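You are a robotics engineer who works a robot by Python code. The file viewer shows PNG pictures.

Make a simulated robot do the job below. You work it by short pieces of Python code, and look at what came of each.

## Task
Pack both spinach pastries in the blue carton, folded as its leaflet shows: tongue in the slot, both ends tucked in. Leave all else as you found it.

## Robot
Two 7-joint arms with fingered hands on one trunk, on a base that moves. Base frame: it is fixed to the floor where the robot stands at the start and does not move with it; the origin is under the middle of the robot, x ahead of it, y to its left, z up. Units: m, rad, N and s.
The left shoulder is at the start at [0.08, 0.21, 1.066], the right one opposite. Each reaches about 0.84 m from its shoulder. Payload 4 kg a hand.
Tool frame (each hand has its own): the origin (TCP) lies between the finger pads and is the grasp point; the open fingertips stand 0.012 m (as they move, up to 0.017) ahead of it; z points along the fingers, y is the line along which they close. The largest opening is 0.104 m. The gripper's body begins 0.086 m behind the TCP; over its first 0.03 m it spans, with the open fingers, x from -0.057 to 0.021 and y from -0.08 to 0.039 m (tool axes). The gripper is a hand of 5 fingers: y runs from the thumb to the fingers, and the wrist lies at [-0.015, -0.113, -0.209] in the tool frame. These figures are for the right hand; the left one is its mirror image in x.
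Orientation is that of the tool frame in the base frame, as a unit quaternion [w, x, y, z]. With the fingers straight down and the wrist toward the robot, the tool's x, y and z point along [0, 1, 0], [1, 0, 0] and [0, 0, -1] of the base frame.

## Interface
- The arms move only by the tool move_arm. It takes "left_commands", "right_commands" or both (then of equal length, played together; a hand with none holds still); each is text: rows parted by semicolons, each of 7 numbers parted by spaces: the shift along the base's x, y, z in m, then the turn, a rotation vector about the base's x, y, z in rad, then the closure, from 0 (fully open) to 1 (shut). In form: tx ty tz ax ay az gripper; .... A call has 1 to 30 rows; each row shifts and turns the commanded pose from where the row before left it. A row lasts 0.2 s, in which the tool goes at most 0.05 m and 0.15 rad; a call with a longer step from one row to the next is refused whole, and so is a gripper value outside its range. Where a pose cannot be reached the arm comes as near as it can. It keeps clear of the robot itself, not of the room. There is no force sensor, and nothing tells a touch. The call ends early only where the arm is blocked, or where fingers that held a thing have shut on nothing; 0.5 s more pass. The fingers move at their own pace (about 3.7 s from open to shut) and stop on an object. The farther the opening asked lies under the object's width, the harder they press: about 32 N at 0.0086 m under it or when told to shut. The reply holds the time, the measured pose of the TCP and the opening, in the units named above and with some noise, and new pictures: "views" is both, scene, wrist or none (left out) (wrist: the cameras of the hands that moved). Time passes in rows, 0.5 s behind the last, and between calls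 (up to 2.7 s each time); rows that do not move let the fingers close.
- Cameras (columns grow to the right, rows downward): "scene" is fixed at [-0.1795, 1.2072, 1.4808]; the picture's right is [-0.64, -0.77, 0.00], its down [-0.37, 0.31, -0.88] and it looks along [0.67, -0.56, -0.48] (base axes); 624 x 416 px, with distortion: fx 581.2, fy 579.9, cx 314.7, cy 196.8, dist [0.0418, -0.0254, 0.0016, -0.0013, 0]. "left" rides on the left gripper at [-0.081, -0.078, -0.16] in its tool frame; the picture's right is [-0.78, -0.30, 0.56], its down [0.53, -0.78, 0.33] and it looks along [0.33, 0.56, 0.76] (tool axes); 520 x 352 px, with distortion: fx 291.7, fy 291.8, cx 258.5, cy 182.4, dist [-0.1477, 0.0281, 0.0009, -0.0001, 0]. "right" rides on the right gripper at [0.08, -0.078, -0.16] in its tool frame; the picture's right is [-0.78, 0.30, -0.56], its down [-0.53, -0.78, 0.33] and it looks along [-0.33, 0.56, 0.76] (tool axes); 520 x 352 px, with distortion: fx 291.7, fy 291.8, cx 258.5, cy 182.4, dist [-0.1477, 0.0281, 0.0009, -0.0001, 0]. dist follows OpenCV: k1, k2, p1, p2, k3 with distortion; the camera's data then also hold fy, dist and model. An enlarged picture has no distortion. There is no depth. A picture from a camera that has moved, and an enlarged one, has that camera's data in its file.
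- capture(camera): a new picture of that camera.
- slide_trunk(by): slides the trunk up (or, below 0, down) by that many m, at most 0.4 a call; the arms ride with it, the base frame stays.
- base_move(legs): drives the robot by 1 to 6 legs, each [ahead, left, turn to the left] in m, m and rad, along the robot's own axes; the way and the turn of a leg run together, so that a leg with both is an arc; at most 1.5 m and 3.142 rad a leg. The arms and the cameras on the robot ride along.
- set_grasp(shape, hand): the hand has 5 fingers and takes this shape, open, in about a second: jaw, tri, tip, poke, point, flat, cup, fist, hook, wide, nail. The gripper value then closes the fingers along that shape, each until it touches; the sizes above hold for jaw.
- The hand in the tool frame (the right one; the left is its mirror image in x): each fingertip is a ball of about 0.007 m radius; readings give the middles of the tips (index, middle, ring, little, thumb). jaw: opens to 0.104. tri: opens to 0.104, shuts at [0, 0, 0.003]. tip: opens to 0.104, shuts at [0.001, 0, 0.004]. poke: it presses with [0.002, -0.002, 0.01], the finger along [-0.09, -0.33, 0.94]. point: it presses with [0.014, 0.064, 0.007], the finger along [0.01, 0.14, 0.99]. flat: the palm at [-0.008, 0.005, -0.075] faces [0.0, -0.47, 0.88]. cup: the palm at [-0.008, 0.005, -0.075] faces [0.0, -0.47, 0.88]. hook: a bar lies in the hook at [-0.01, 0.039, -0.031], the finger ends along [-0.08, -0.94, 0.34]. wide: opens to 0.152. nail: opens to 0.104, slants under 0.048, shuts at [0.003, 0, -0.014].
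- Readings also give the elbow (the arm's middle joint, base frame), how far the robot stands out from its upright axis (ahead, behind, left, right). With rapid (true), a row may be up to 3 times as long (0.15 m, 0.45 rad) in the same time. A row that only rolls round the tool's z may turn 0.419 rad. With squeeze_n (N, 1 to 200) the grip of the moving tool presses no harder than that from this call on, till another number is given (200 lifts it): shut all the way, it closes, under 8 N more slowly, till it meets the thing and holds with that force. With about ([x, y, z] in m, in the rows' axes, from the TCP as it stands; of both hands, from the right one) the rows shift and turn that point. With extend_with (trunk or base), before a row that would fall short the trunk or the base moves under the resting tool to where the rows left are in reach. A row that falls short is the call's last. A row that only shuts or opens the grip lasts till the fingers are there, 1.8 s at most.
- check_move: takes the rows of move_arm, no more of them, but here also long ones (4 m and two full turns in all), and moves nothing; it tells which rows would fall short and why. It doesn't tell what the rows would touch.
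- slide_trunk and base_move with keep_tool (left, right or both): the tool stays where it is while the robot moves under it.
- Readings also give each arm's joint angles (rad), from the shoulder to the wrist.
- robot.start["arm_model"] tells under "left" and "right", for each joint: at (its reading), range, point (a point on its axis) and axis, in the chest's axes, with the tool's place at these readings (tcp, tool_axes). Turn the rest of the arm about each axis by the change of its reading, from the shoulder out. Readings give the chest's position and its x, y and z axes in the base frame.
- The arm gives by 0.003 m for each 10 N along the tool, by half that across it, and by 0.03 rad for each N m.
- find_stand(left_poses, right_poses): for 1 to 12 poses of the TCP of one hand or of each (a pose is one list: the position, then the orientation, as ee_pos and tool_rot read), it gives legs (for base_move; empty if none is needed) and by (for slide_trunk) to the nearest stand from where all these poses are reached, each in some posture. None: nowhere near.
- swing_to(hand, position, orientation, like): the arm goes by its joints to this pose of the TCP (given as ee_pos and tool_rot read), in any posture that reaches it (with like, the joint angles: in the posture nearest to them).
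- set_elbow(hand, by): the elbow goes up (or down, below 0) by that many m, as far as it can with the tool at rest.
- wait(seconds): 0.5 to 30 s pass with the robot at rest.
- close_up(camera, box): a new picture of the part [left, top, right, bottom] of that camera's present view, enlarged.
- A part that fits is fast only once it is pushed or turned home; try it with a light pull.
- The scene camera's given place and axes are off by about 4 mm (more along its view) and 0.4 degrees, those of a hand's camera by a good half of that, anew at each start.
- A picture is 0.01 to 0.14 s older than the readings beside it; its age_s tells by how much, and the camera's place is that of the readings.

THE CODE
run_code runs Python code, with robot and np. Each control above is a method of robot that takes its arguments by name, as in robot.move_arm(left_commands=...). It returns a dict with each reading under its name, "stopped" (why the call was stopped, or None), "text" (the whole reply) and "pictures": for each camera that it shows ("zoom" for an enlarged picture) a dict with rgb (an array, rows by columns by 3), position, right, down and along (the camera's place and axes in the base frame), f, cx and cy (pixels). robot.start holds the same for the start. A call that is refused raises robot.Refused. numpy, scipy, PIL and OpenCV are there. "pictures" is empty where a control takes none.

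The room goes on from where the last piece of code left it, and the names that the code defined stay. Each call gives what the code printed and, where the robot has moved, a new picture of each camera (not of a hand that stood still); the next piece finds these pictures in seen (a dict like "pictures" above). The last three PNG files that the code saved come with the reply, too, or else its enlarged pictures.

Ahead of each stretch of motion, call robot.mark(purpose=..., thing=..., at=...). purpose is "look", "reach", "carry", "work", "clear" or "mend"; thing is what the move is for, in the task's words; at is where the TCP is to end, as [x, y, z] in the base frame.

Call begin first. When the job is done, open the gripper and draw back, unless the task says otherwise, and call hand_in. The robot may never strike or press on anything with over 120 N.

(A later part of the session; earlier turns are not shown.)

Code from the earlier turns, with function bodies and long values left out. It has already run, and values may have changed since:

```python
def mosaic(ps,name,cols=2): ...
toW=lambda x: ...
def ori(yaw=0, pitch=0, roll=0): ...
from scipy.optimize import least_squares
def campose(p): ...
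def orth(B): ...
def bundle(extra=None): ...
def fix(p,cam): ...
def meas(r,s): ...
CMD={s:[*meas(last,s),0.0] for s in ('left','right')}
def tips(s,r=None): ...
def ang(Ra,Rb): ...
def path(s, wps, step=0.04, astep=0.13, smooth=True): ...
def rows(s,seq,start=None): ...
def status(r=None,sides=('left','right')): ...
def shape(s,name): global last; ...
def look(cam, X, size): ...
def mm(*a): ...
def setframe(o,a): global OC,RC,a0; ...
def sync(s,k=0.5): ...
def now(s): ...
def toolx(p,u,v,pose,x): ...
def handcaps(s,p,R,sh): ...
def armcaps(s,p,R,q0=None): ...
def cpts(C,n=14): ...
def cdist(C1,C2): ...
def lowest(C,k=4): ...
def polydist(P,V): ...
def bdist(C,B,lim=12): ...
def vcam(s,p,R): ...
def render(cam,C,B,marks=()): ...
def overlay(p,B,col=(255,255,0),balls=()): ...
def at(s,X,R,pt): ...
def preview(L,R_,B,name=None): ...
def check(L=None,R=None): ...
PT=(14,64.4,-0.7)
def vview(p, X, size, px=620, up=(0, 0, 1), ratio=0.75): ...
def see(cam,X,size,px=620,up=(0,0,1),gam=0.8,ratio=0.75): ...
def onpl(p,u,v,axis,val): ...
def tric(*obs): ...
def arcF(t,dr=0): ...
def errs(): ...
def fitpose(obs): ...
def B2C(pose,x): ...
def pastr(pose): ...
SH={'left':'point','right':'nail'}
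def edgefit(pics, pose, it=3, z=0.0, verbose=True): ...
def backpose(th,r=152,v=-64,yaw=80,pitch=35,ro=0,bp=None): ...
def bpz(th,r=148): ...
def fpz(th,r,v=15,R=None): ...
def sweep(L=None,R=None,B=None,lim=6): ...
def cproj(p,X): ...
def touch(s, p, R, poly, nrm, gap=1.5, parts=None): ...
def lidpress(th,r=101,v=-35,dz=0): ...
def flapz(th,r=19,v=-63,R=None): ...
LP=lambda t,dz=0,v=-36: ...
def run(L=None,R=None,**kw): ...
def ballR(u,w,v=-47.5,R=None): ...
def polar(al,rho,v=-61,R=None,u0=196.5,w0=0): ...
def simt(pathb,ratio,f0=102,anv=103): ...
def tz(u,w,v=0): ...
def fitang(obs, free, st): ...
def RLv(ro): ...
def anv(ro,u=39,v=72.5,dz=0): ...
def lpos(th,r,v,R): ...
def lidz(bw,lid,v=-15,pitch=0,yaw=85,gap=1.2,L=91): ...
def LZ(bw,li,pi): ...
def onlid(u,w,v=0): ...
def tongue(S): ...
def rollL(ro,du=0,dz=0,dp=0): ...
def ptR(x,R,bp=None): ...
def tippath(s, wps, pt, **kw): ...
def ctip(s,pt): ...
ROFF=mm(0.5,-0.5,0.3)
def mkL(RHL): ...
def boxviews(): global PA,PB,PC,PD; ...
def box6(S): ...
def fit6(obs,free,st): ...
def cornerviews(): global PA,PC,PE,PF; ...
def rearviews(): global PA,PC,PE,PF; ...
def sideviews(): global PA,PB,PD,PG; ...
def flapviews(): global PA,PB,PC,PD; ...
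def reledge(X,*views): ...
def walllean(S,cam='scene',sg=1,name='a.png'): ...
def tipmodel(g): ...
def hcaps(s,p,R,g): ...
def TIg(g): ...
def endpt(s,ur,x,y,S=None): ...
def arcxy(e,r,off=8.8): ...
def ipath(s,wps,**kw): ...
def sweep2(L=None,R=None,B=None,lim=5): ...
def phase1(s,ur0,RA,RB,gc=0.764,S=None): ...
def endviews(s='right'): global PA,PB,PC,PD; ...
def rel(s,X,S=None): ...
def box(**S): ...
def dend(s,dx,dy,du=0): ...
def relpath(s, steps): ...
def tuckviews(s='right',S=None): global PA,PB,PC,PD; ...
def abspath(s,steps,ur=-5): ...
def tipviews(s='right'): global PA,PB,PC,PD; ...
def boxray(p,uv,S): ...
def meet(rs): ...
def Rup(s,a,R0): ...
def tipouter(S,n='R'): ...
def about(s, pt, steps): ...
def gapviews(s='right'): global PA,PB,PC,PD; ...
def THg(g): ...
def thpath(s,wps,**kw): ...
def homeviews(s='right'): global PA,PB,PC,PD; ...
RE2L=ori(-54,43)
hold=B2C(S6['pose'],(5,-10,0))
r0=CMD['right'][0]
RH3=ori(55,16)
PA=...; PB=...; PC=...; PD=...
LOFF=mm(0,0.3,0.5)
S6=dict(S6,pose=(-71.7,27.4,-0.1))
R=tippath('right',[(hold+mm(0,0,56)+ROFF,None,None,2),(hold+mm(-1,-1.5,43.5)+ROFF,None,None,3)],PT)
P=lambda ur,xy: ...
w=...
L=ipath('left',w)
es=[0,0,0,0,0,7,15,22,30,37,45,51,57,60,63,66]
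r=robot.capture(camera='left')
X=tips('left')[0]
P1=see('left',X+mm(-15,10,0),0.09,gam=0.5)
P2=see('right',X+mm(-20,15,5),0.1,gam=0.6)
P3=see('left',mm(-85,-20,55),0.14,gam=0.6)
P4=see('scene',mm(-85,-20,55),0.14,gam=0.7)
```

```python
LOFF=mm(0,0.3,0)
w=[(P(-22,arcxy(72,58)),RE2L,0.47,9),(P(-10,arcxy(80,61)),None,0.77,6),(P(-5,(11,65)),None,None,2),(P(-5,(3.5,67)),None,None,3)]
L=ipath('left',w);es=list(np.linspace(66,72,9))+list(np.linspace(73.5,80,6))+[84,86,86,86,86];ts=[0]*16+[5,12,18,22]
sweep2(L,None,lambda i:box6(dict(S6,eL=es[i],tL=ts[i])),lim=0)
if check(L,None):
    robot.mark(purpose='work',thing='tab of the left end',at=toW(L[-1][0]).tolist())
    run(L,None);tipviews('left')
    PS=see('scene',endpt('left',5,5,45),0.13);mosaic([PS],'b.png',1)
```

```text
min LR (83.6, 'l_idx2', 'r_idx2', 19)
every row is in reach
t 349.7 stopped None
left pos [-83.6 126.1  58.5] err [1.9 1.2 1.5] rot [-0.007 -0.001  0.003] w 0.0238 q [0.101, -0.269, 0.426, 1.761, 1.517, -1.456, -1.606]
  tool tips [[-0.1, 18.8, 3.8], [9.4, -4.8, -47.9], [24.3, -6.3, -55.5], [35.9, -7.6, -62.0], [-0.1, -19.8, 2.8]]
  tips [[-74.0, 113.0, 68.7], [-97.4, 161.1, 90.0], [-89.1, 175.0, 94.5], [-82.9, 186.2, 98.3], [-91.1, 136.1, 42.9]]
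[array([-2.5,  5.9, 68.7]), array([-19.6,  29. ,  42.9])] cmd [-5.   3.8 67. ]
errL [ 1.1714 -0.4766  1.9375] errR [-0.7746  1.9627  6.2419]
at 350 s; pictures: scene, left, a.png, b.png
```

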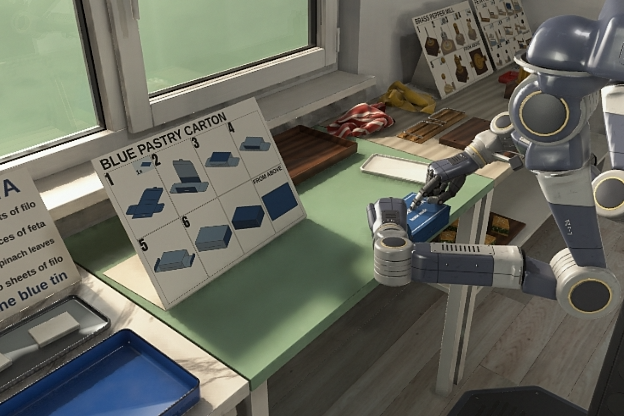

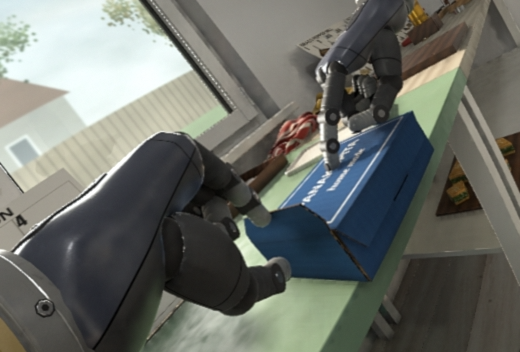

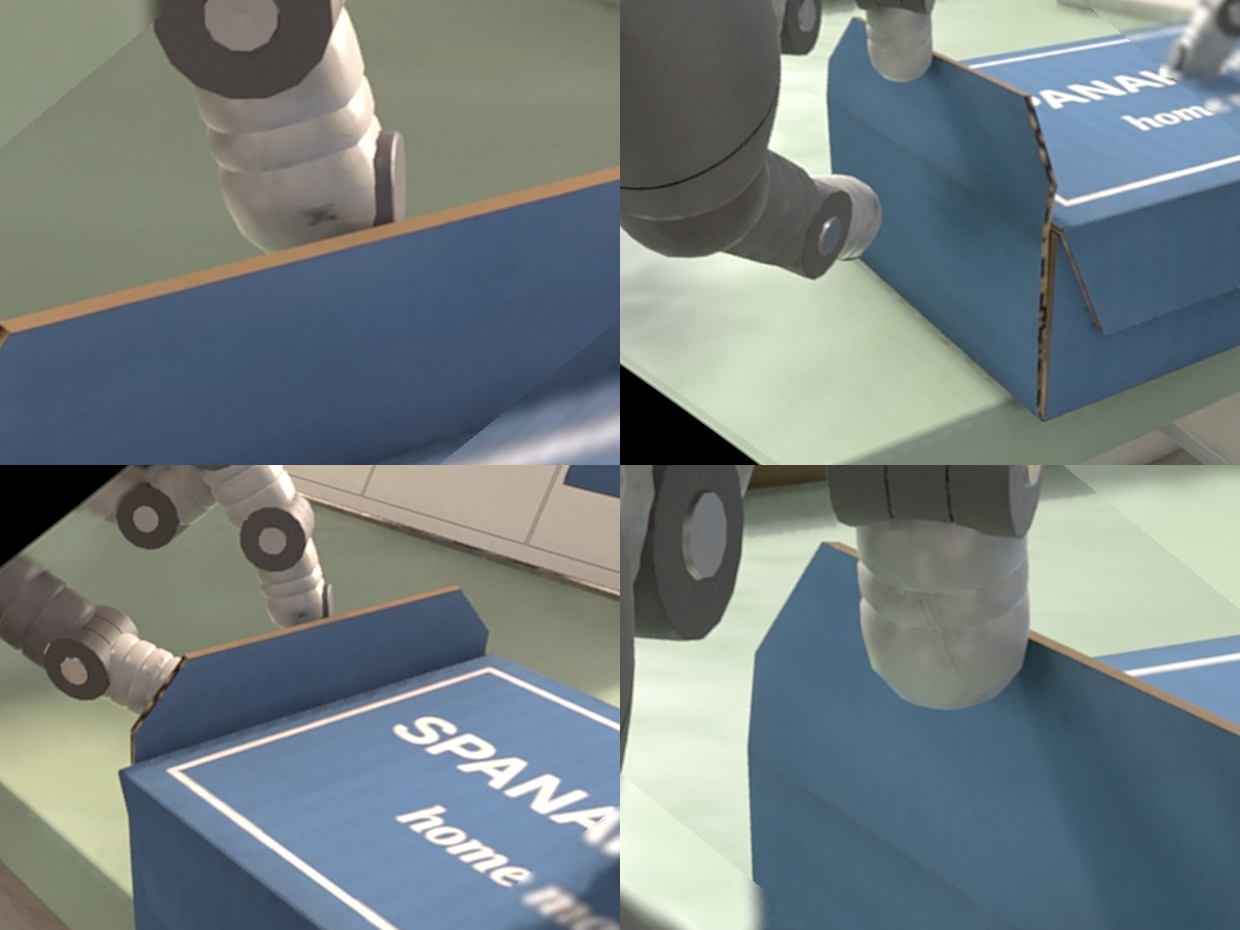

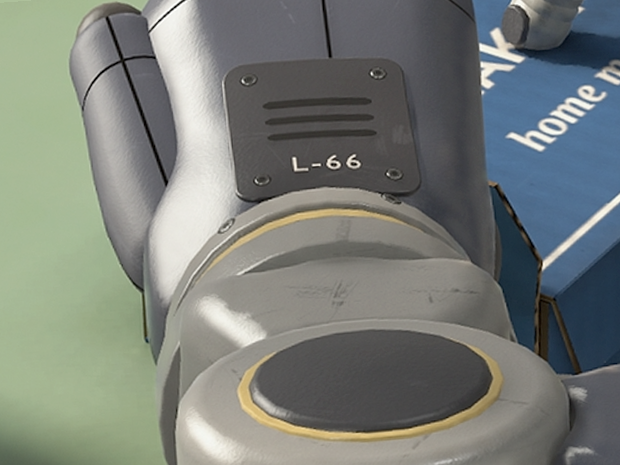

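```python
OUTER=True
oW=[(PB,'tL',0,429,235),(PB,'tL',1,435,190),(PB,'tL',2,411,97),(PB,'eL',0,423,411),(PB,'otL',3,233,17),(PB,'otL',4,209,60),(PB,'otL',5,207,97)]
oH=[(PC,'tL',2,188,193),(PC,'tL',1,135,265),(PC,'tL',3,460,124),(PC,'tL',4,489,166)]
S_w=fit6(oW,['pu','pv','pa','dz','eL','tL'],dict(S6,eL=87,tL=5))
S_h=fit6(oH,['pu','pv','pa','dz'],dict(S_w))
OUTER=False
rs=[boxray(PD,(324,160),S_w),boxray(PA,(300,180),S_h)];X,res=meet(rs);print('ball',X[0],X[1]-79.7,X[2],res,'tip',tipouter(S_w,'L'))
```

```text
{'pu': -71.1, 'pv': 21.9, 'pa': -1.4, 'dz': 0.1, 'eL': 87.5, 'tL': 9.6} res mm [-0.3, 0.4, 0.3, -1.1, -0.3, -0.4, 0.1, 0.3, 0.2, 0.1, 0.1, 0.3, -0.0, 0.7]
{'pu': -73.3, 'pv': 26.4, 'pa': -1.9, 'dz': -0.7} res mm [0.1, -0.4, -0.0, 0.2, -0.1, -0.1, 0.0, 0.2]
ball -3.0936350546080833 8.769551968496373 68.53452273457646 [0.3, 0.3] tip (0.5, 66.5)
at 350 s; pictures: none, as the robot has not moved
```

```python
S6=dict(S6,pose=(-71.5,24.3,-1.0))
c0=rel('left',ctip('left',TIg(CMD['left'][2])));print(c0)
L=abspath('left',[(c0[1]-4.5,c0[2]+1.2,None,None,2),(c0[1]-9.5,c0[2]+1.2,Rup('left',4,RE2L),None,2)],ur=c0[0])
if check(L,None):
    robot.mark(purpose='work',thing='tab of the left end',at=toW(L[-1][0]).tolist())
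    run(L,None);tipviews('left')
```

```text
[-6.6  6.8 67. ]
every row is in reach
t 351.0 stopped None
left pos [-84.  116.9  59.7] err [1.7 0.8 0.5] rot [-0.003 -0.001  0.006] w 0.0269 q [0.084, -0.298, 0.389, 1.833, 1.456, -1.391, -1.585]
  tool tips [[-0.1, 17.2, 3.0], [9.4, -4.8, -47.9], [24.3, -6.3, -55.5], [35.9, -7.6, -62.0], [-0.1, -19.8, 2.8]]
  tips [[-75.4, 104.4, 68.5], [-97.9, 149.4, 93.7], [-89.6, 162.9, 99.2], [-83.5, 173.9, 103.8], [-91.5, 127.9, 44.9]]
[array([-5.3,  0.3, 68.5]), array([-21.8,  23.6,  44.9])] cmd [-6.6 -2.7 68.2]
errL [1.1527 1.2686 0.0357] errR [-0.7818  2.0265  6.3964]
at 351 s; pictures: scene, left, a.png
```

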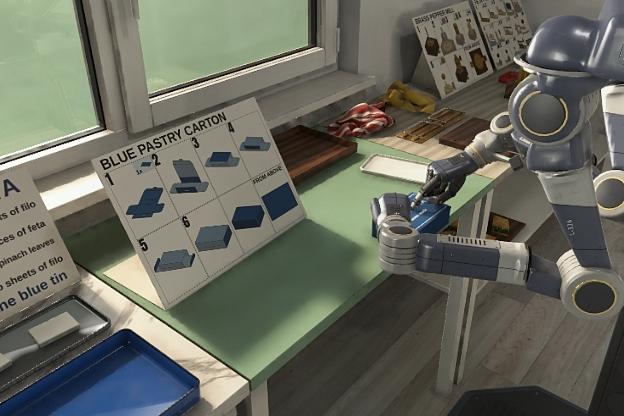

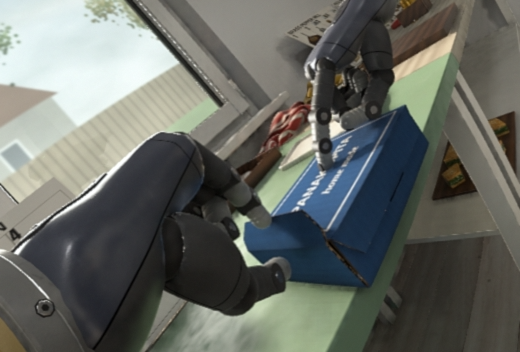

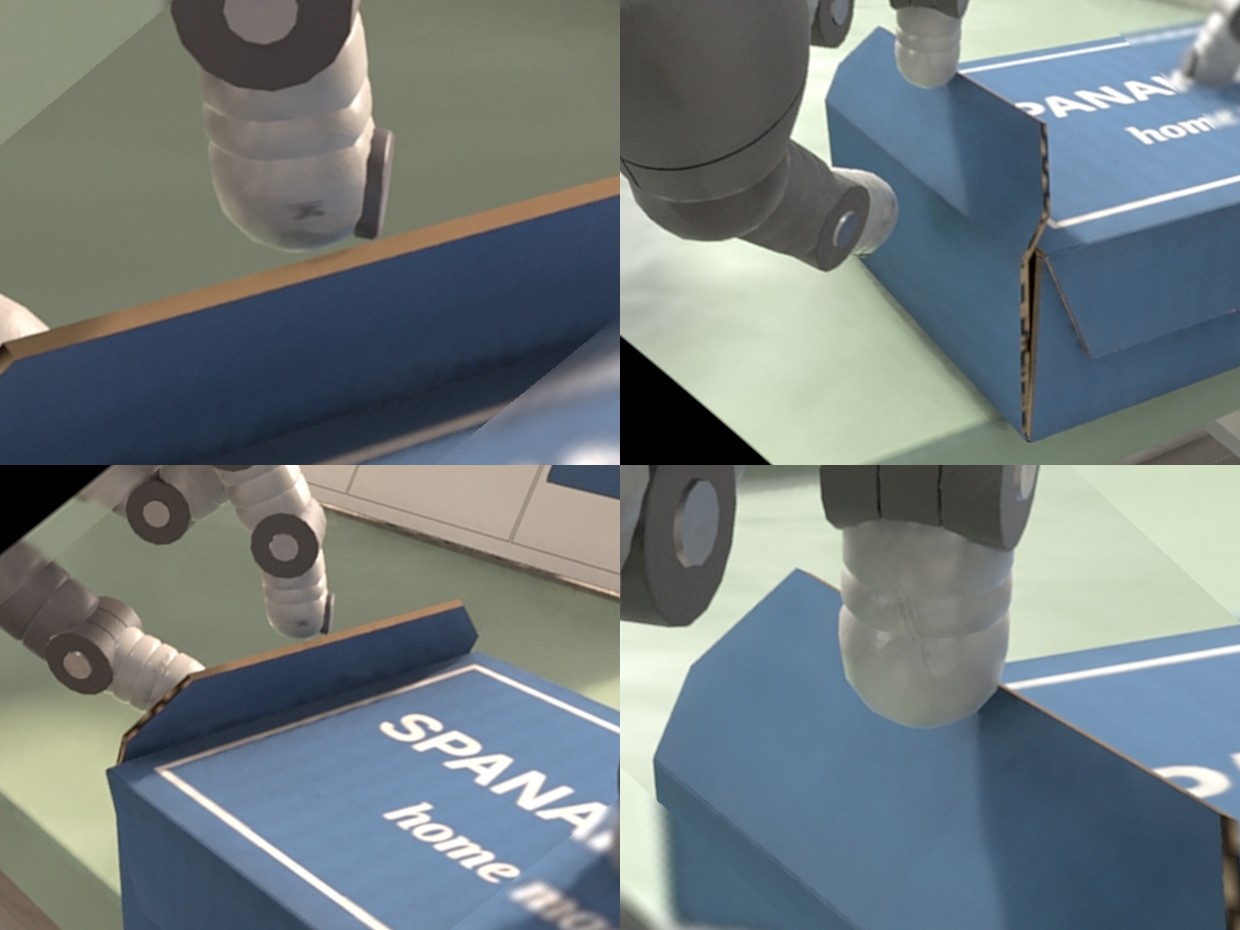

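```python
OUTER=True
oW=[(PB,'tL',0,411,262),(PB,'tL',1,428,218),(PB,'tL',2,425,124),(PB,'eL',0,407,433),(PB,'otL',3,258,27),(PB,'otL',4,219,63),(PB,'otL',5,204,102)]
oH=[(PC,'tL',2,192,214),(PC,'tL',1,128,274),(PC,'tL',3,463,141),(PC,'tL',4,479,171)]
S_w=fit6(oW,['pu','pv','pa','dz','eL','tL'],dict(S6,eL=85,tL=35))
S_h=fit6(oH,['pu','pv','pa','dz'],dict(S_w))
OUTER=False
rs=[boxray(PD,(305,178),S_w),boxray(PA,(292,168),S_h)];X,res=meet(rs);print('ball',X[0],X[1]-79.7,X[2],res,'tip',tipouter(S_w,'L'))
```

```text
{'pu': -70.0, 'pv': 23.3, 'pa': -0.9, 'dz': -2.7, 'eL': 86.9, 'tL': 28.3} res mm [-0.7, 0.5, 0.6, -0.9, -0.0, -0.1, 0.1, 0.1, -0.1, -0.1, -0.0, 0.6, 0.2, 0.1]
{'pu': -73.0, 'pv': 27.2, 'pa': -1.9, 'dz': -1.5} res mm [0.1, -0.3, -0.0, 0.2, -0.2, -0.2, 0.1, 0.4]
ball -4.383910016587446 0.510613603574015 69.75539153325272 [0.2, 0.2] tip (-6.5, 64.9)
at 351 s; pictures: none, as the robot has not moved
```

```python
def tr(x,y,pre=0.0): return x-1.2,y-2.4-pre
U=lambda a: Rup('left',a,RE2L)
L=abspath('left',[(*tr(-4.3,69,0.3),U(10),None,2),(*tr(-6.5,67.3,2),U(16),None,2),(*tr(-7.2,64.5,3),None,None,2),(*tr(-5.6,61.5,3),None,None,2),(*tr(-1,58.4,2),None,None,2),
 (*tr(5,56.3,0.7),None,None,2),(*tr(11.5,53,0),U(14),None,2),(*tr(14.5,48,0),U(9),None,2)],ur=c0[0])
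sweep2(L,None,None)
if check(L,None):
    robot.mark(purpose='work',thing='tab of the left end',at=toW(L[-1][0]).tolist())
    run(L,None);gapviews('left')
```

```text
min LR (67.1, 'l_idx2', 'r_idx2', 5)
every row is in reach
t 354.7 stopped None
left pos [-83.2 134.7  39.3] err [2.2 1.9 1.4] rot [-0.007 -0.002  0.002] w 0.0249 q [0.082, -0.284, 0.419, 1.803, 1.393, -1.408, -1.648]
  tool tips [[-0.1, 18.8, 4.2], [9.4, -4.8, -47.9], [24.3, -6.3, -55.5], [35.9, -7.6, -62.0], [-0.1, -19.8, 2.8]]
  tips [[-73.5, 119.9, 47.0], [-97.0, 164.3, 75.9], [-88.7, 177.4, 82.5], [-82.5, 187.9, 88.0], [-90.7, 147.0, 25.5]]
[array([-3.7, 15.9, 47. ]), array([-21.3,  42.7,  25.5])] cmd [-6.6 13.3 45.6]
errL [-0.3461 -1.1513  0.8968] errR [-0.8774  2.0287  6.0616]
at 355 s; pictures: scene, right, left, a.png
```

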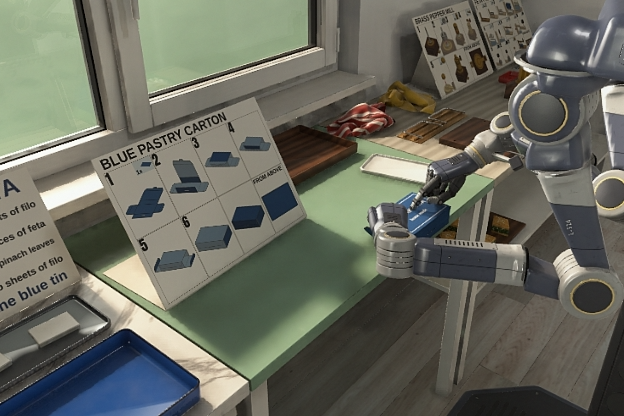

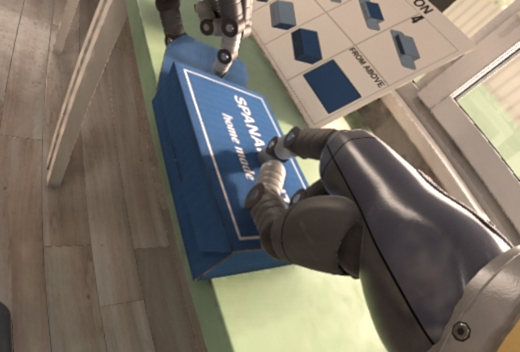

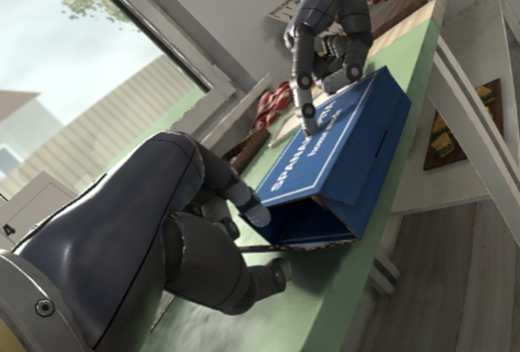

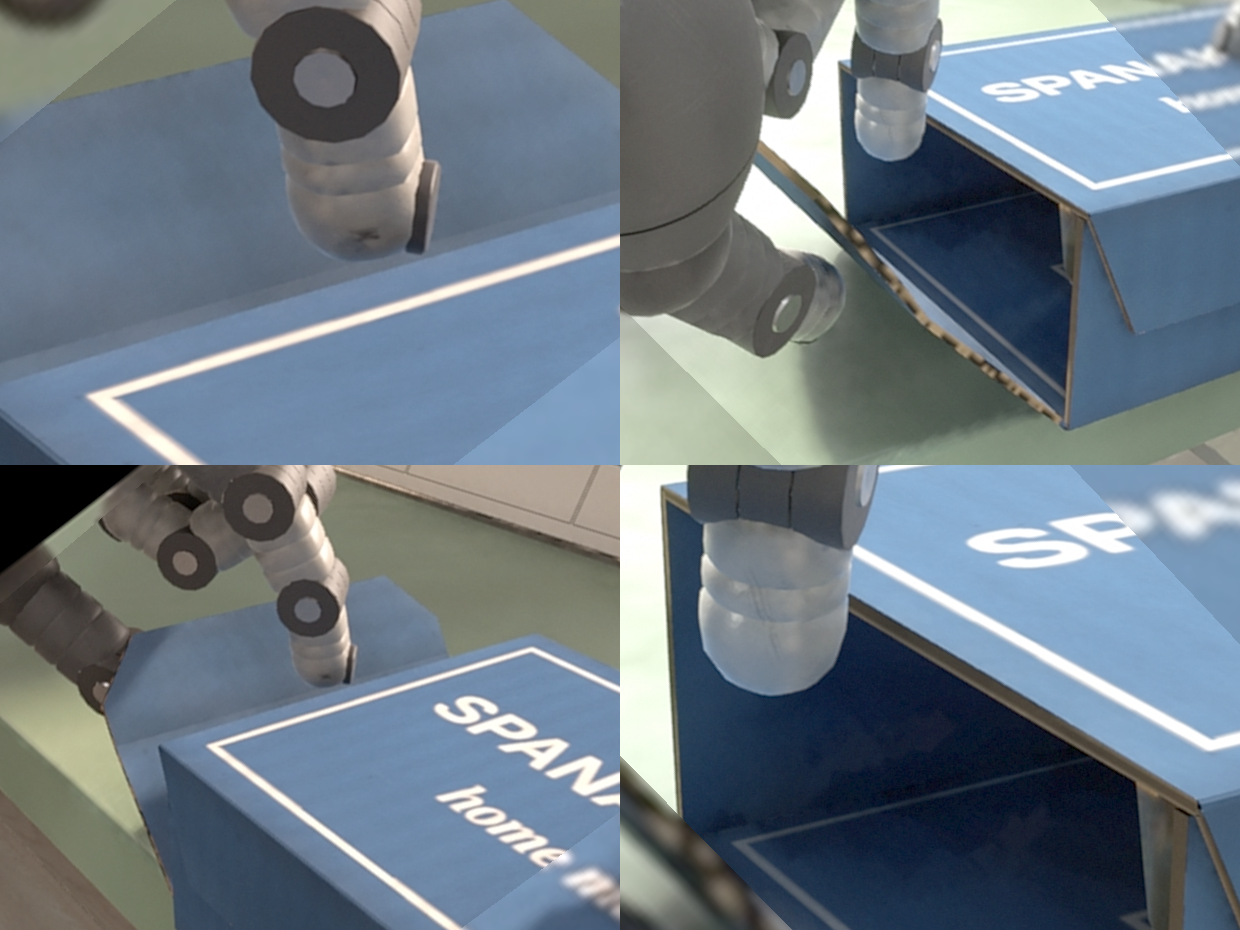

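```python
L=abspath('left',[(*tr(28,57),U(5),None,2),(*tr(50,58),U(0),None,2),(*tr(61,52),U(-4),None,2)],ur=c0[0])
sweep2(L,None,box6(dict(S6,eL=30,tL=18)),lim=6)
if check(L,None):
    robot.mark(purpose='mend',thing='tab of the left end',at=toW(L[-1][0]).tolist())
    run(L,None)
    PA=see('scene',endpt('left',15,35,30),0.13);PB=see('left',endpt('left',-15,30,28),0.15,gam=0.6);PC=see('right',endpt('left',0,35,38),0.15,gam=0.7);PD=see('left',tips('left')[0]+mm(0,-4,-6),0.06,gam=0.6)
    mosaic([PA,PB,PC,PD],'a.png',2);print([rel('left',x) for x in tips('left')[[0,4]]])
```

```text
0 {'eL': (4.3, 'l_th2'), 'tL': (-6.6, 'l_th2')}
1 {'tL': (-2.9, 'l_th2')}
2 {'tL': (5.0, 'l_th2')}
5 {'tL': (5.2, 'l_idx2')}
min LR (93.3, 'l_idx2', 'r_idx2', 0)
every row is in reach
t 356.4 stopped None
left pos [-83.5 177.4  39.9] err [1.1 0.2 1.3] rot [-0.004 -0.003 -0.001] w 0.0249 q [0.157, -0.127, 0.593, 1.553, 1.511, -1.691, -1.669]
  tool tips [[-0.1, 18.8, 4.2], [9.4, -4.8, -47.9], [24.3, -6.3, -55.5], [35.9, -7.6, -62.0], [-0.1, -19.8, 2.8]]
  tips [[-73.9, 164.6, 50.7], [-97.2, 214.4, 69.0], [-88.8, 228.6, 72.6], [-82.6, 240.0, 75.6], [-90.9, 186.3, 23.7]]
[array([-4.8, 60.6, 50.7]), array([-22.3,  82. ,  23.7])]
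at 356 s; pictures: scene, right, left, a.png
```

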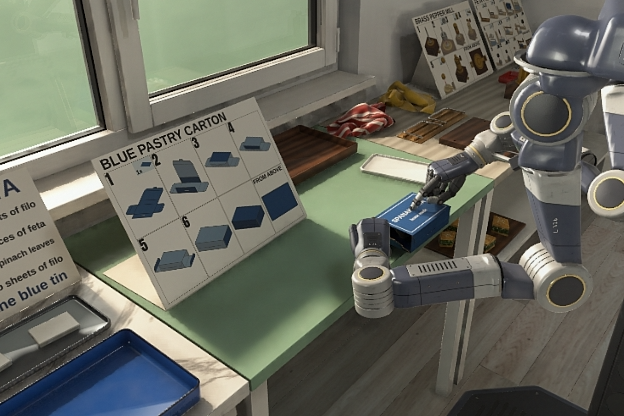

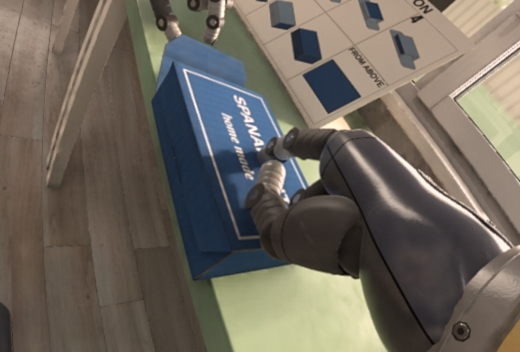

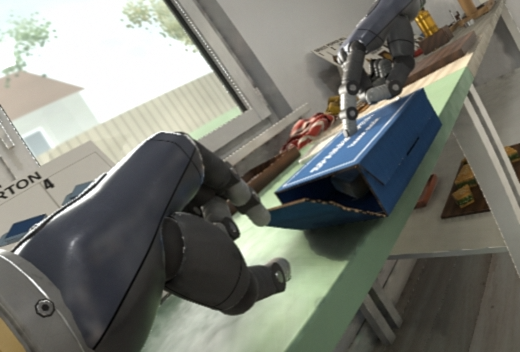

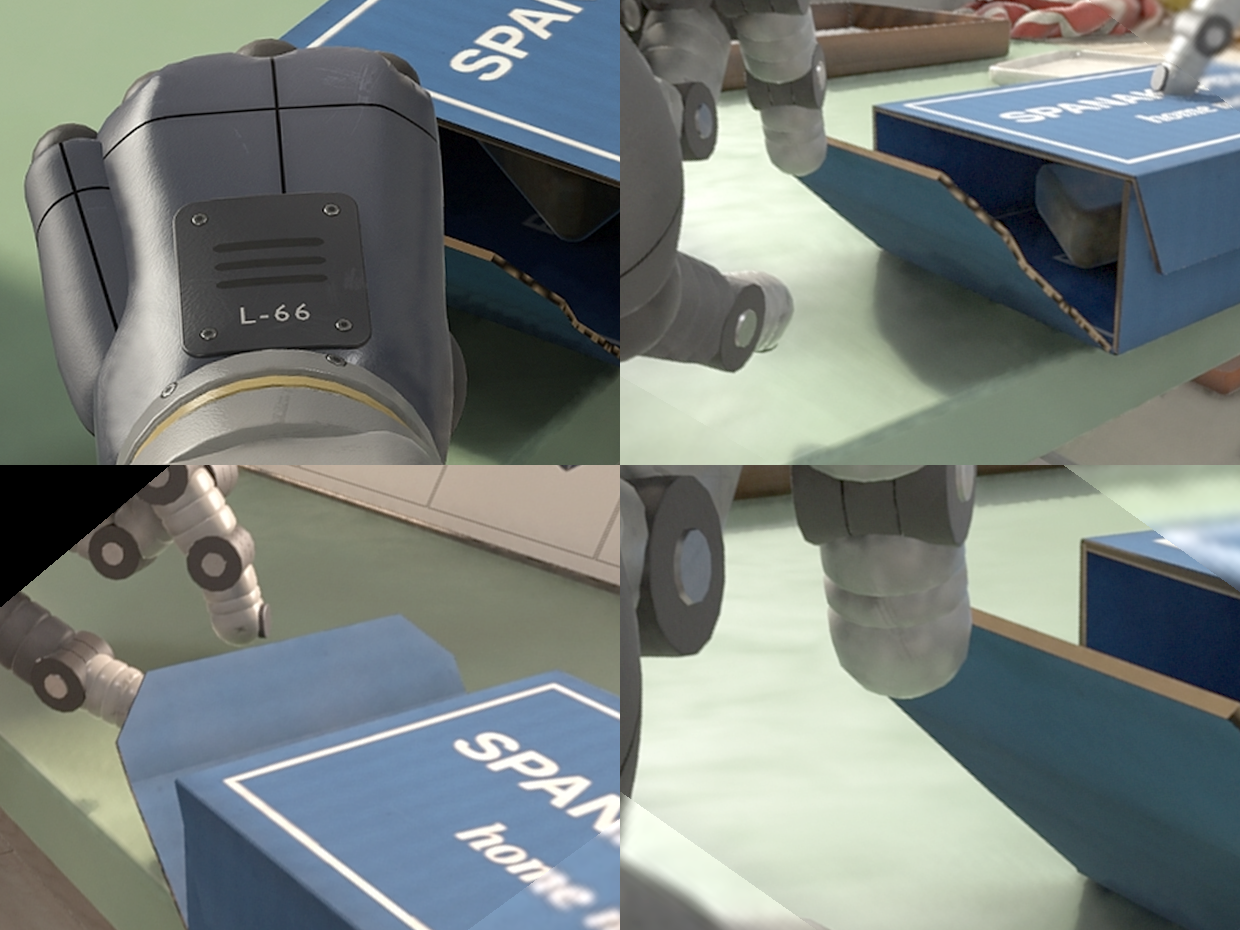

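```python
OUTER=True
oW=[(PB,'tL',0,406,266),(PB,'tL',1,383,231),(PB,'tL',2,322,177),(PB,'eL',0,487,344),(PB,'fw',2,506,181),(PB,'lid',3,255,109),(PB,'eL',3,264,247)]
oH=[(PC,'tL',2,145,207),(PC,'tL',1,118,275),(PC,'tL',3,401,150),(PC,'tL',4,453,193),(PC,'lid',3,556,209)]
S_w=fit6(oW,['pu','pv','pa','dz','eL','tL'],dict(S6,eL=36,tL=18))
S_h=fit6(oH,['pu','pv','pa','dz'],dict(S_w))
OUTER=False
def tipmid(S,n='L'):
    e,t=np.radians([S['e'+n],S['t'+n]]);return np.array([42*np.cos(e)+24.5*np.cos(e+t),42*np.sin(e)+24.5*np.sin(e+t)])
rs=[boxray(PD,(280,165),S_w),boxray(PC,(238,152),S_h)];X,res=meet(rs);print('ball',X[0],X[1]-79.7,X[2],res,'tip',tipmid(S_w));print(rel('left',ctip('left',TIg(CMD['left'][2]))))
```

```text
{'pu': -67.2, 'pv': 20.1, 'pa': -1.0, 'dz': -1.9, 'eL': 44.1, 'tL': 10.7} res mm [-0.2, -0.3, 0.9, 0.7, -0.0, -0.0, 0.1, 0.6, -0.8, -0.3, 0.3, -0.4, -0.2, -0.5]
{'pu': -74.8, 'pv': 27.6, 'pa': -2.3, 'dz': -0.8} res mm [0.5, -0.2, -0.4, 0.0, -0.3, 0.3, 0.1, -0.0, 0.2, -0.2]
ball -2.9097349090865103 60.3956303465918 51.75778054472053 [0.3, 0.3] tip [44.3111 49.2251]
[-6.6 59.8 49.6]
at 356 s; pictures: none, as the robot has not moved
```

```python
def jointfit(groups,S,n='L'):
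    def mk(x,i):
        d=x[2+4*i:6+4*i];po=S['pose'];return dict(S,pose=(po[0]+d[0],po[1]+d[1],po[2]+d[2]),dz=-1.5+d[3],**{'e'+n:x[0],'t'+n:x[1]})
    def f(x):
        r=[]
        for i,g in enumerate(groups):
            B=box6(mk(x,i))
            for p,k,j,u,v in g:
                sc=1000*((toW(B[k][j])-p['position'])@p['along'])/p['f'];r+=list(sc*(cproj(p,B[k][j])[0]-(u,v)))
            r+=list(x[2+4*i:6+4*i]*np.array([0.12,0.12,0.3,0.15]))
        return r
    global OUTER
    OUTER=True
    try: s=least_squares(f,np.r_[S['e'+n],S['t'+n],np.zeros(4*len(groups))])
    finally: OUTER=False
    print(np.round(s.x,1),'rms',round(float(np.sqrt(np.mean(s.fun**2))),2));return [mk(s.x,i) for i in range(len(groups))]
oS=[(PA,'tL',2,497,261),(PA,'tL',1,563,302),(PA,'tL',0,580,326)]
Sw,Sh,Ss=jointfit([oW,oH,oS],dict(S6,eL=40,tL=15))
rs=[boxray(PD,(280,165),Sw),boxray(PC,(238,152),Sh)];X,res=meet(rs);print('ball',X[0],X[1]-79.7,X[2],res,'tip',tipmid(Sw))
for e,t in ((42,14),(38,30),(36,45),(36,60),(37,75),(39,90),(42,105),(45,112)):
    T=tipmid(dict(eL=e,tL=t));print(e,t,np.round(T,1),round(np.degrees(np.arctan2(T[1],T[0])),1),round(np.linalg.norm(T),1))
```

```text
[44.5  9.9  3.6 -3.7 -0.1 -0.3 -3.   3.1 -1.1  0.7  0.5  0.7  0.4 -0.9] rms 0.34
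ball -2.907605643514278 60.151710892047774 51.862743516360645 [0.2, 0.2] tip [44.2052 49.3694]
42 14 [44.9 48.4] 47.1 66.0
38 30 [42.3 48.6] 49.0 64.4
36 45 [37.8 48.9] 52.3 61.8
36 60 [31.4 49.1] 57.4 58.3
37 75 [24.4 48. ] 63.1 53.8
39 90 [17.2 45.5] 69.3 48.6
42 105 [10.7 41.4] 75.6 42.8
45 112 [ 7.1 39.3] 79.7 39.9
at 356 s; pictures: none, as the robot has not moved
```

```python
def tr(x,y,pre=0.0): return x-0.7,y-2.3-pre
L=abspath('left',[(*tr(56,57.5),None,None,2),(*tr(51,58),None,None,1),(*tr(48,55),None,None,2),(*tr(42.3,49),None,None,3)],ur=c0[0])
sweep2(L,None,box6(dict(S6,eL=44.5,tL=10,dz=-2.3)),lim=8)
if check(L,None):
    robot.mark(purpose='work',thing='tab of the left end',at=toW(L[-1][0]).tolist())
    run(L,None)
def outviews():
    global PA,PB,PC,PD
    X=tips('left')[0]+mm(0,-4,-4)
    PA=see('right',X,0.05,gam=0.7);PB=see('left',endpt('left',-15,25,28),0.14,gam=0.6);PC=see('right',endpt('left',0,25,38),0.15,gam=0.7);PD=see('left',X,0.05,gam=0.6)
    mosaic([PA,PB,PC,PD],'a.png',2);print([rel('left',x) for x in tips('left')[[0,4]]],rel('left',ctip('left',TIg(CMD['left'][2]))))
outviews()
```

```text
1 {'tL': (6.5, 'l_idx2')}
2 {'tL': (3.3, 'l_idx2')}
3 {'tL': (1.4, 'l_idx2')}
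4 {'tL': (-0.9, 'l_idx2')}
5 {'tL': (-3.2, 'l_idx2')}
6 {'tL': (-5.4, 'l_idx2')}
7 {'tL': (-5.4, 'l_idx2')}
min LR (115.4, 'l_idx2', 'r_idx2', 7)
every row is in reach
t 358.5 stopped None
left pos [-83.  158.4  37.5] err [ 1.9 -0.6  1.8] rot [-0.004 -0.004  0.002] w 0.0249 q [0.136, -0.18, 0.532, 1.581, 1.543, -1.611, -1.679]
  tool tips [[-0.1, 18.8, 4.2], [9.4, -4.8, -47.9], [24.3, -6.3, -55.5], [35.9, -7.6, -62.0], [-0.1, -19.8, 2.8]]
  tips [[-73.3, 145.6, 48.3], [-96.8, 195.4, 66.6], [-88.5, 209.5, 70.1], [-82.3, 221.0, 73.2], [-90.4, 167.3, 21.3]]
[array([-3.9, 41.6, 48.3]), array([-21.4,  62.9,  21.3])] [-6.6 41.6 46.7]
at 358 s; pictures: scene, right, left, a.png
```

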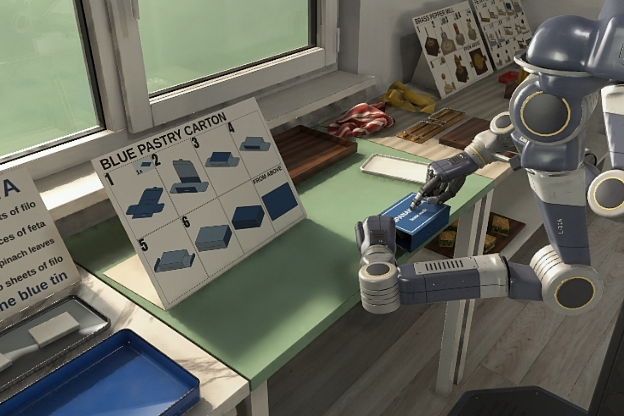

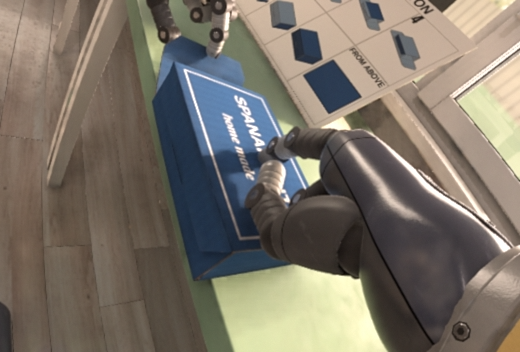

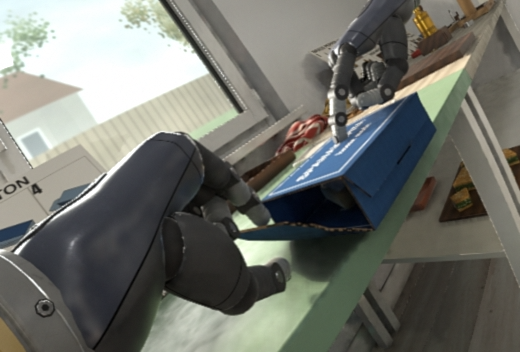

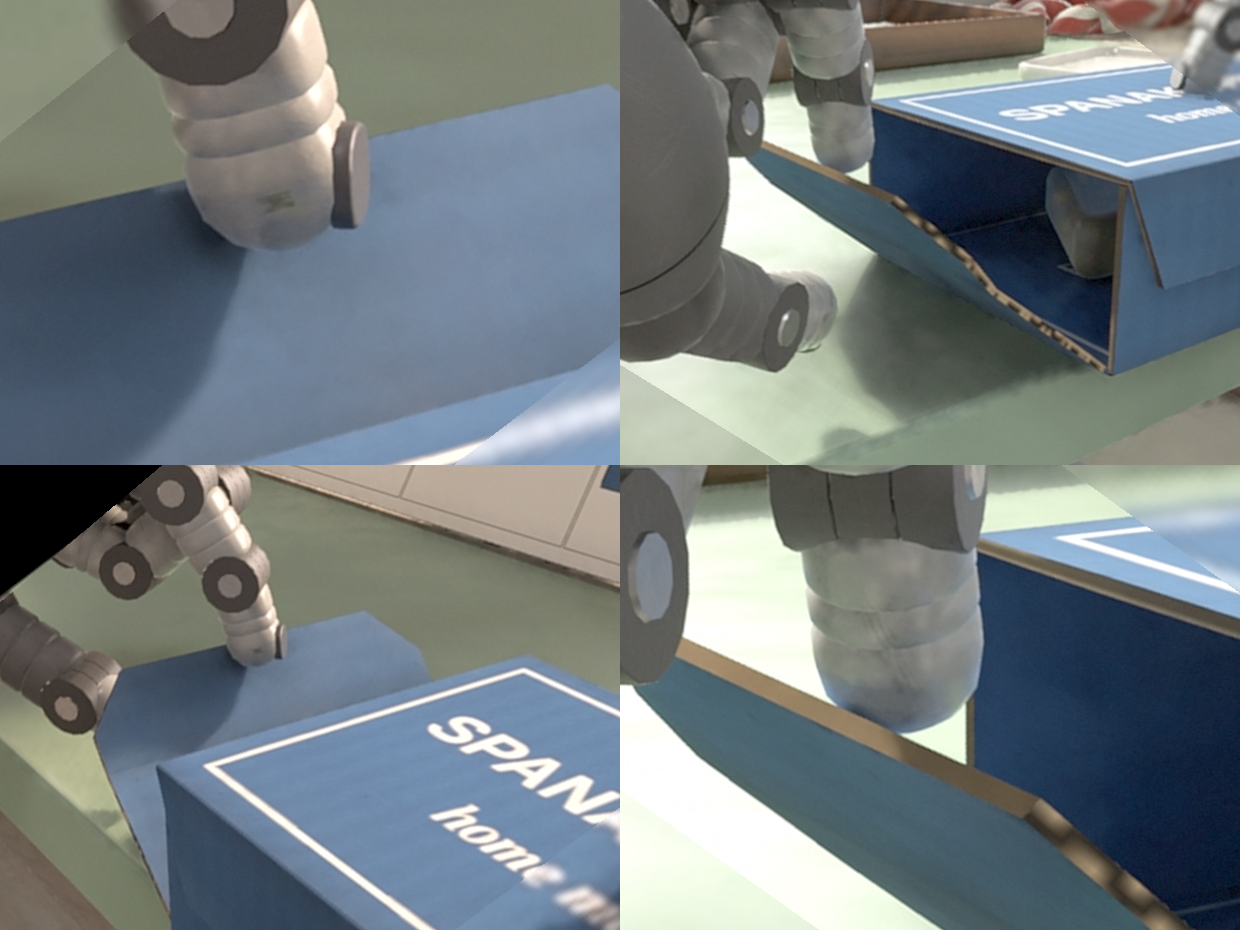

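```python
def tr(x,y,pre=0.0): return x-1.0,y-2.0-pre
L=abspath('left',[(*tr(50,56),None,None,1),(*tr(62,51),None,None,2),(*tr(63,41),None,None,2),(*tr(56,43.5),None,None,1),(*tr(47,52),None,None,1),(*tr(31.7,60.5),None,None,2),(*tr(20.5,64),None,None,1),(*tr(9,67),None,None,2),(*tr(5,70),None,None,2),(*tr(1.5,70.4),None,None,2)],ur=c0[0])
sweep2(L,None,None,lim=8)
if check(L,None):
    robot.mark(purpose='mend',thing='tab of the left end',at=toW(L[-1][0]).tolist())
    run(L,None);tipviews('left')
```

```text
4 {'top': (5.7, 'l_th2')}
min LR (77.9, 'l_idx2', 'r_idx2', 15)
every row is in reach
t 362.2 stopped None
left pos [-82.8 119.2  59.2] err [2.8 1.3 1.8] rot [-0.004 -0.004  0.002] w 0.0237 q [0.068, -0.278, 0.433, 1.719, 1.587, -1.436, -1.621]
  tool tips [[0.7, 17.9, 4.1], [9.4, -4.8, -47.9], [24.3, -6.3, -55.5], [35.9, -7.6, -62.0], [-0.1, -19.8, 2.8]]
  tips [[-72.9, 107.5, 69.4], [-96.7, 156.2, 88.3], [-88.4, 170.3, 91.8], [-82.2, 181.8, 94.9], [-90.3, 128.1, 43.0]]
[array([-2.9,  3.4, 69.4]), array([-20.6,  23.8,  43. ])] cmd [-6.6  0.5 68.4]
errL [2.0477 0.6483 1.0844] errR [-0.6593  2.4378  6.7202]
at 362 s; pictures: scene, right, left, a.png
```

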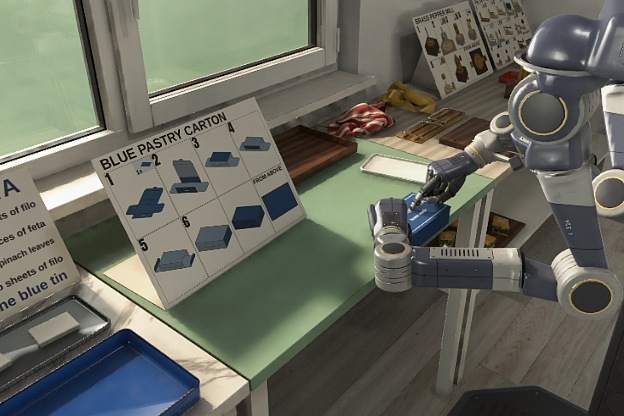

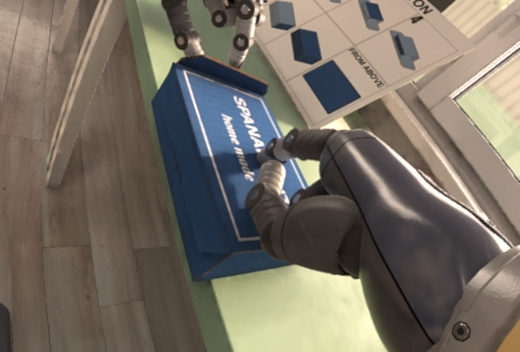

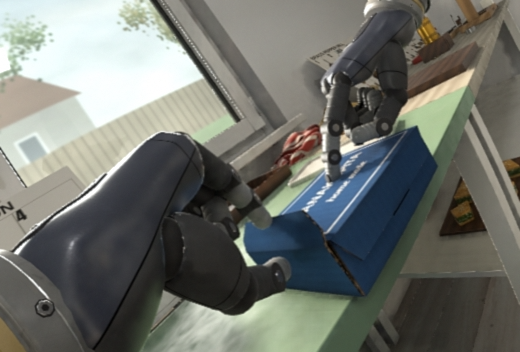

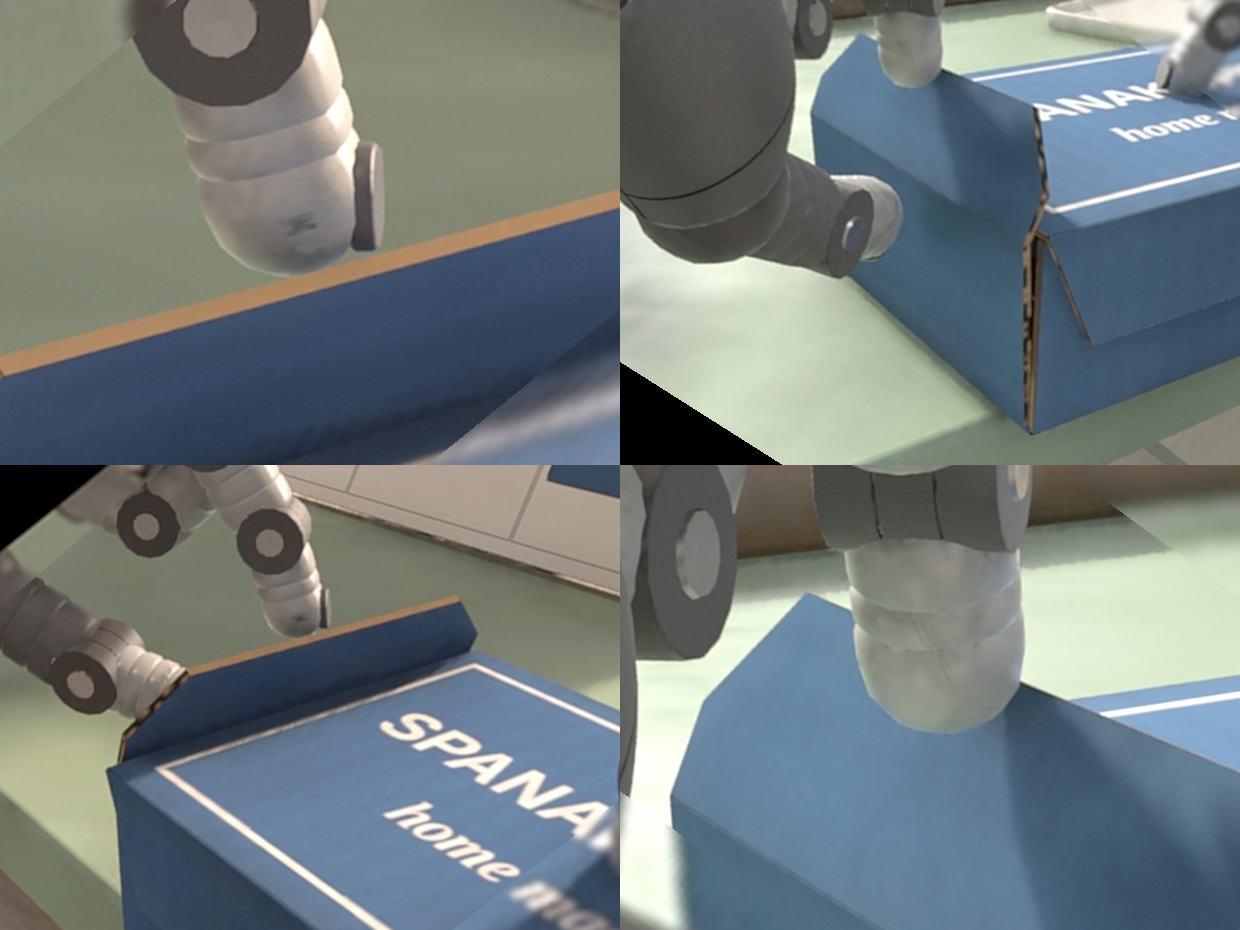

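```python
oW=[(PB,'tL',0,406,241),(PB,'tL',1,425,199),(PB,'tL',2,417,108),(PB,'eL',0,408,425),(PB,'tL',3,244,35),(PB,'tL',4,205,76),(PB,'tL',5,193,115)]
oH=[(PC,'tL',2,186,208),(PC,'tL',1,124,270),(PC,'tL',3,458,134),(PC,'tL',4,475,167)]
Sw,Sh=jointfit([oW,oH],dict(S6,eL=86,tL=25))
rs=[boxray(PD,(319,182),Sw),boxray(PA,(284,192),Sh)];X,res=meet(rs);print('ball',X[0],X[1]-79.7,X[2],res,'tip',tipmid(Sw))
print(rs)
```

```text
[86.  28.6  1.7 -0.1 -0.1  0.9 -2.1  2.1 -0.4  1.5] rms 0.29
ball -3.438714780093588 1.8864773941815827 68.43780977239255 [0.3, 0.3] tip [-7.2321 64.1756]
[(array([-175.431 ,  179.7786,  117.0669]), array([ 0.8438, -0.4813, -0.2373])), (array([-150.0407, -121.8053,  159.0059]), array([ 0.5496,  0.7628, -0.3407]))]
at 362 s; pictures: none, as the robot has not moved
```

```python
L=abspath('left',[(-2.3-1.2,67.1-1.2,None,None,2),(-5.3-1.2,65.0-2.6,U(-2),None,2)],ur=c0[0])
robot.mark(purpose='work',thing='tab of the left end',at=toW(L[-1][0]).tolist())
run(L,None);tipviews('left')
```

```text
t 363.5 stopped None
left pos [-84.9 111.3  53.5] err [0.9 0.1 1.6] rot [-0.006 -0.003 -0.004] w 0.0277 q [0.059, -0.297, 0.408, 1.737, 1.564, -1.398, -1.635]
  tool tips [[0.0, 21.1, 4.3], [9.4, -4.8, -47.9], [24.3, -6.3, -55.5], [35.9, -7.6, -62.0], [-0.1, -19.8, 2.8]]
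  tips [[-74.2, 96.9, 65.4], [-98.5, 147.5, 83.8], [-90.1, 161.4, 87.8], [-83.9, 172.7, 91.2], [-92.3, 120.8, 37.6]]
[array([-4. , -7.1, 65.4]), array([-22.5,  16.4,  37.6])] cmd [-6.6 -6.5 62.4]
errL [0.6148 0.1442 2.294 ] errR [-0.9618  2.1852  6.1091]
at 364 s; pictures: scene, right, left, a.png
```

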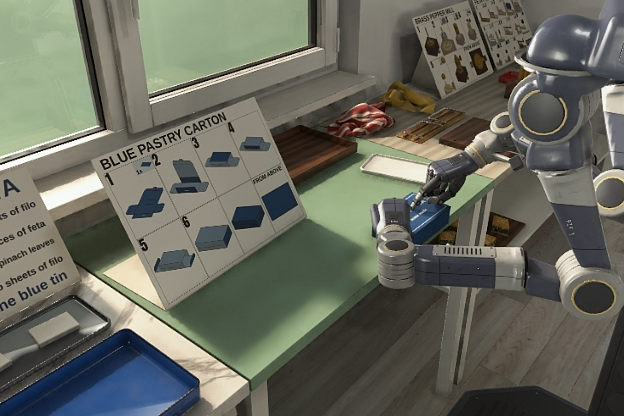

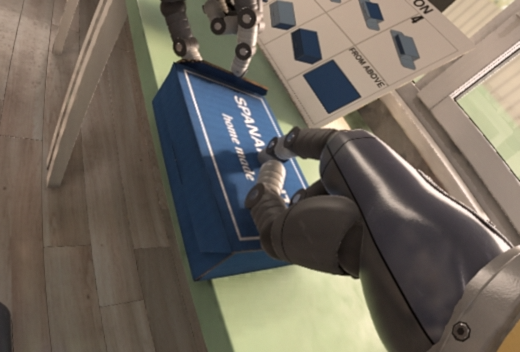

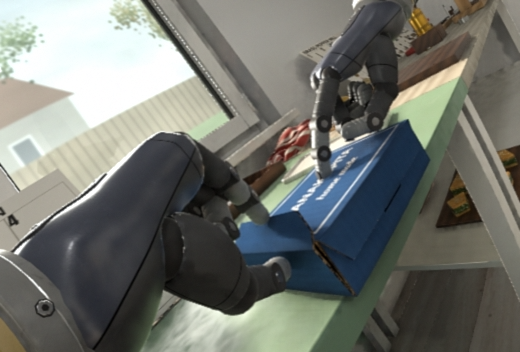

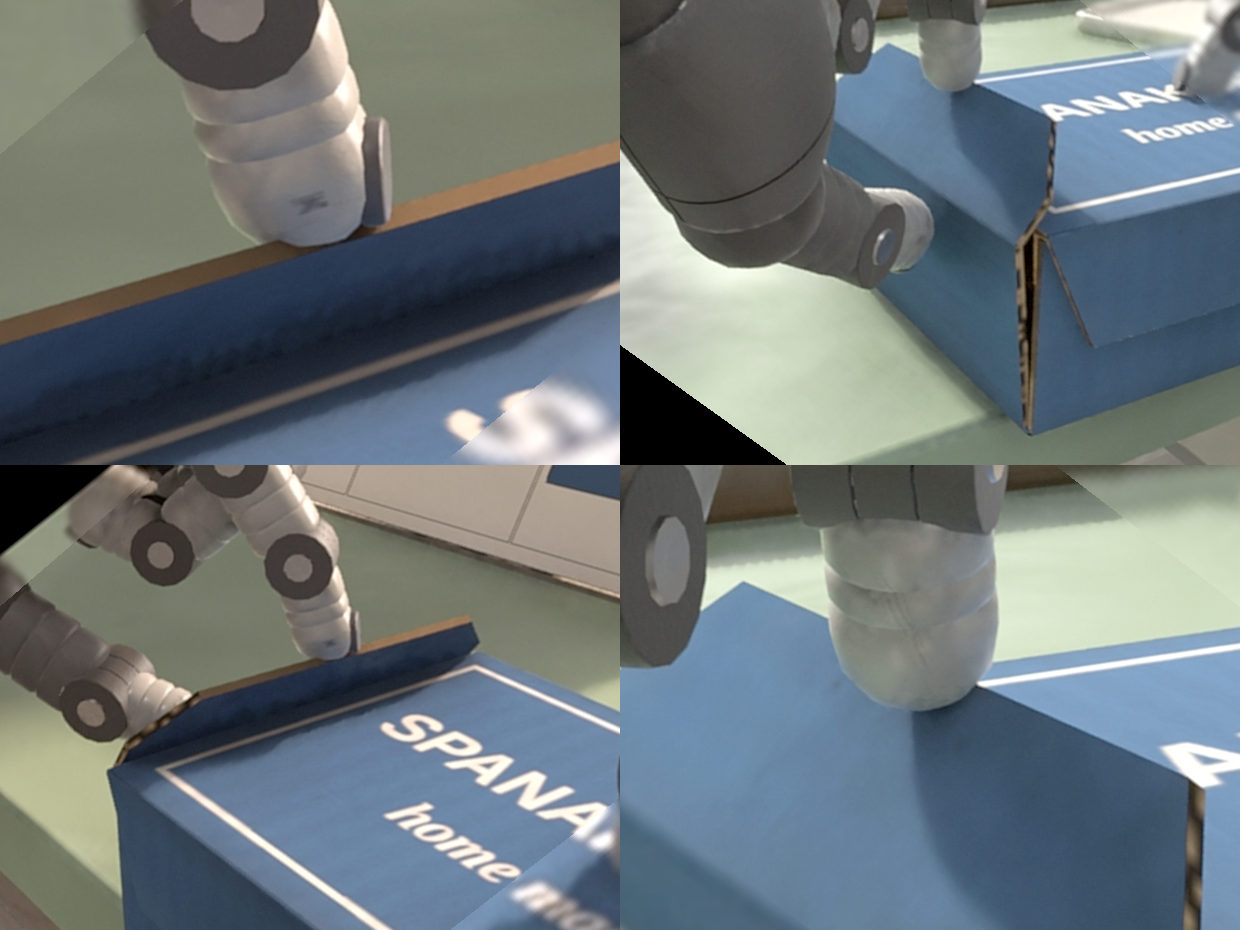

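```python
oW=[(PB,'tL',0,399,243),(PB,'tL',1,429,205),(PB,'tL',2,433,123),(PB,'eL',0,408,426),(PB,'tL',3,269,46)]
oH=[(PC,'tL',2,199,231),(PC,'tL',1,128,280),(PC,'tL',3,470,154),(PC,'tL',4,478,175)]
Sw,Sh=jointfit([oW,oH],dict(S6,eL=84,tL=45))
rs=[boxray(PD,(294,160),Sw),boxray(PA,(293,165),Sh)];X,res=meet(rs);print('ball',X[0],X[1]-79.7,X[2],res,'tip',tipmid(Sw))
```

```text
[83.7 45.9  2.4 -0.5  0.5  1.2 -1.9  1.7 -0.3  1.4] rms 0.29
ball -2.7094159451107176 -6.958173549237657 65.96937713733215 [0.1, 0.1] tip [-11.0339  60.6266]
at 364 s; pictures: none, as the robot has not moved
```

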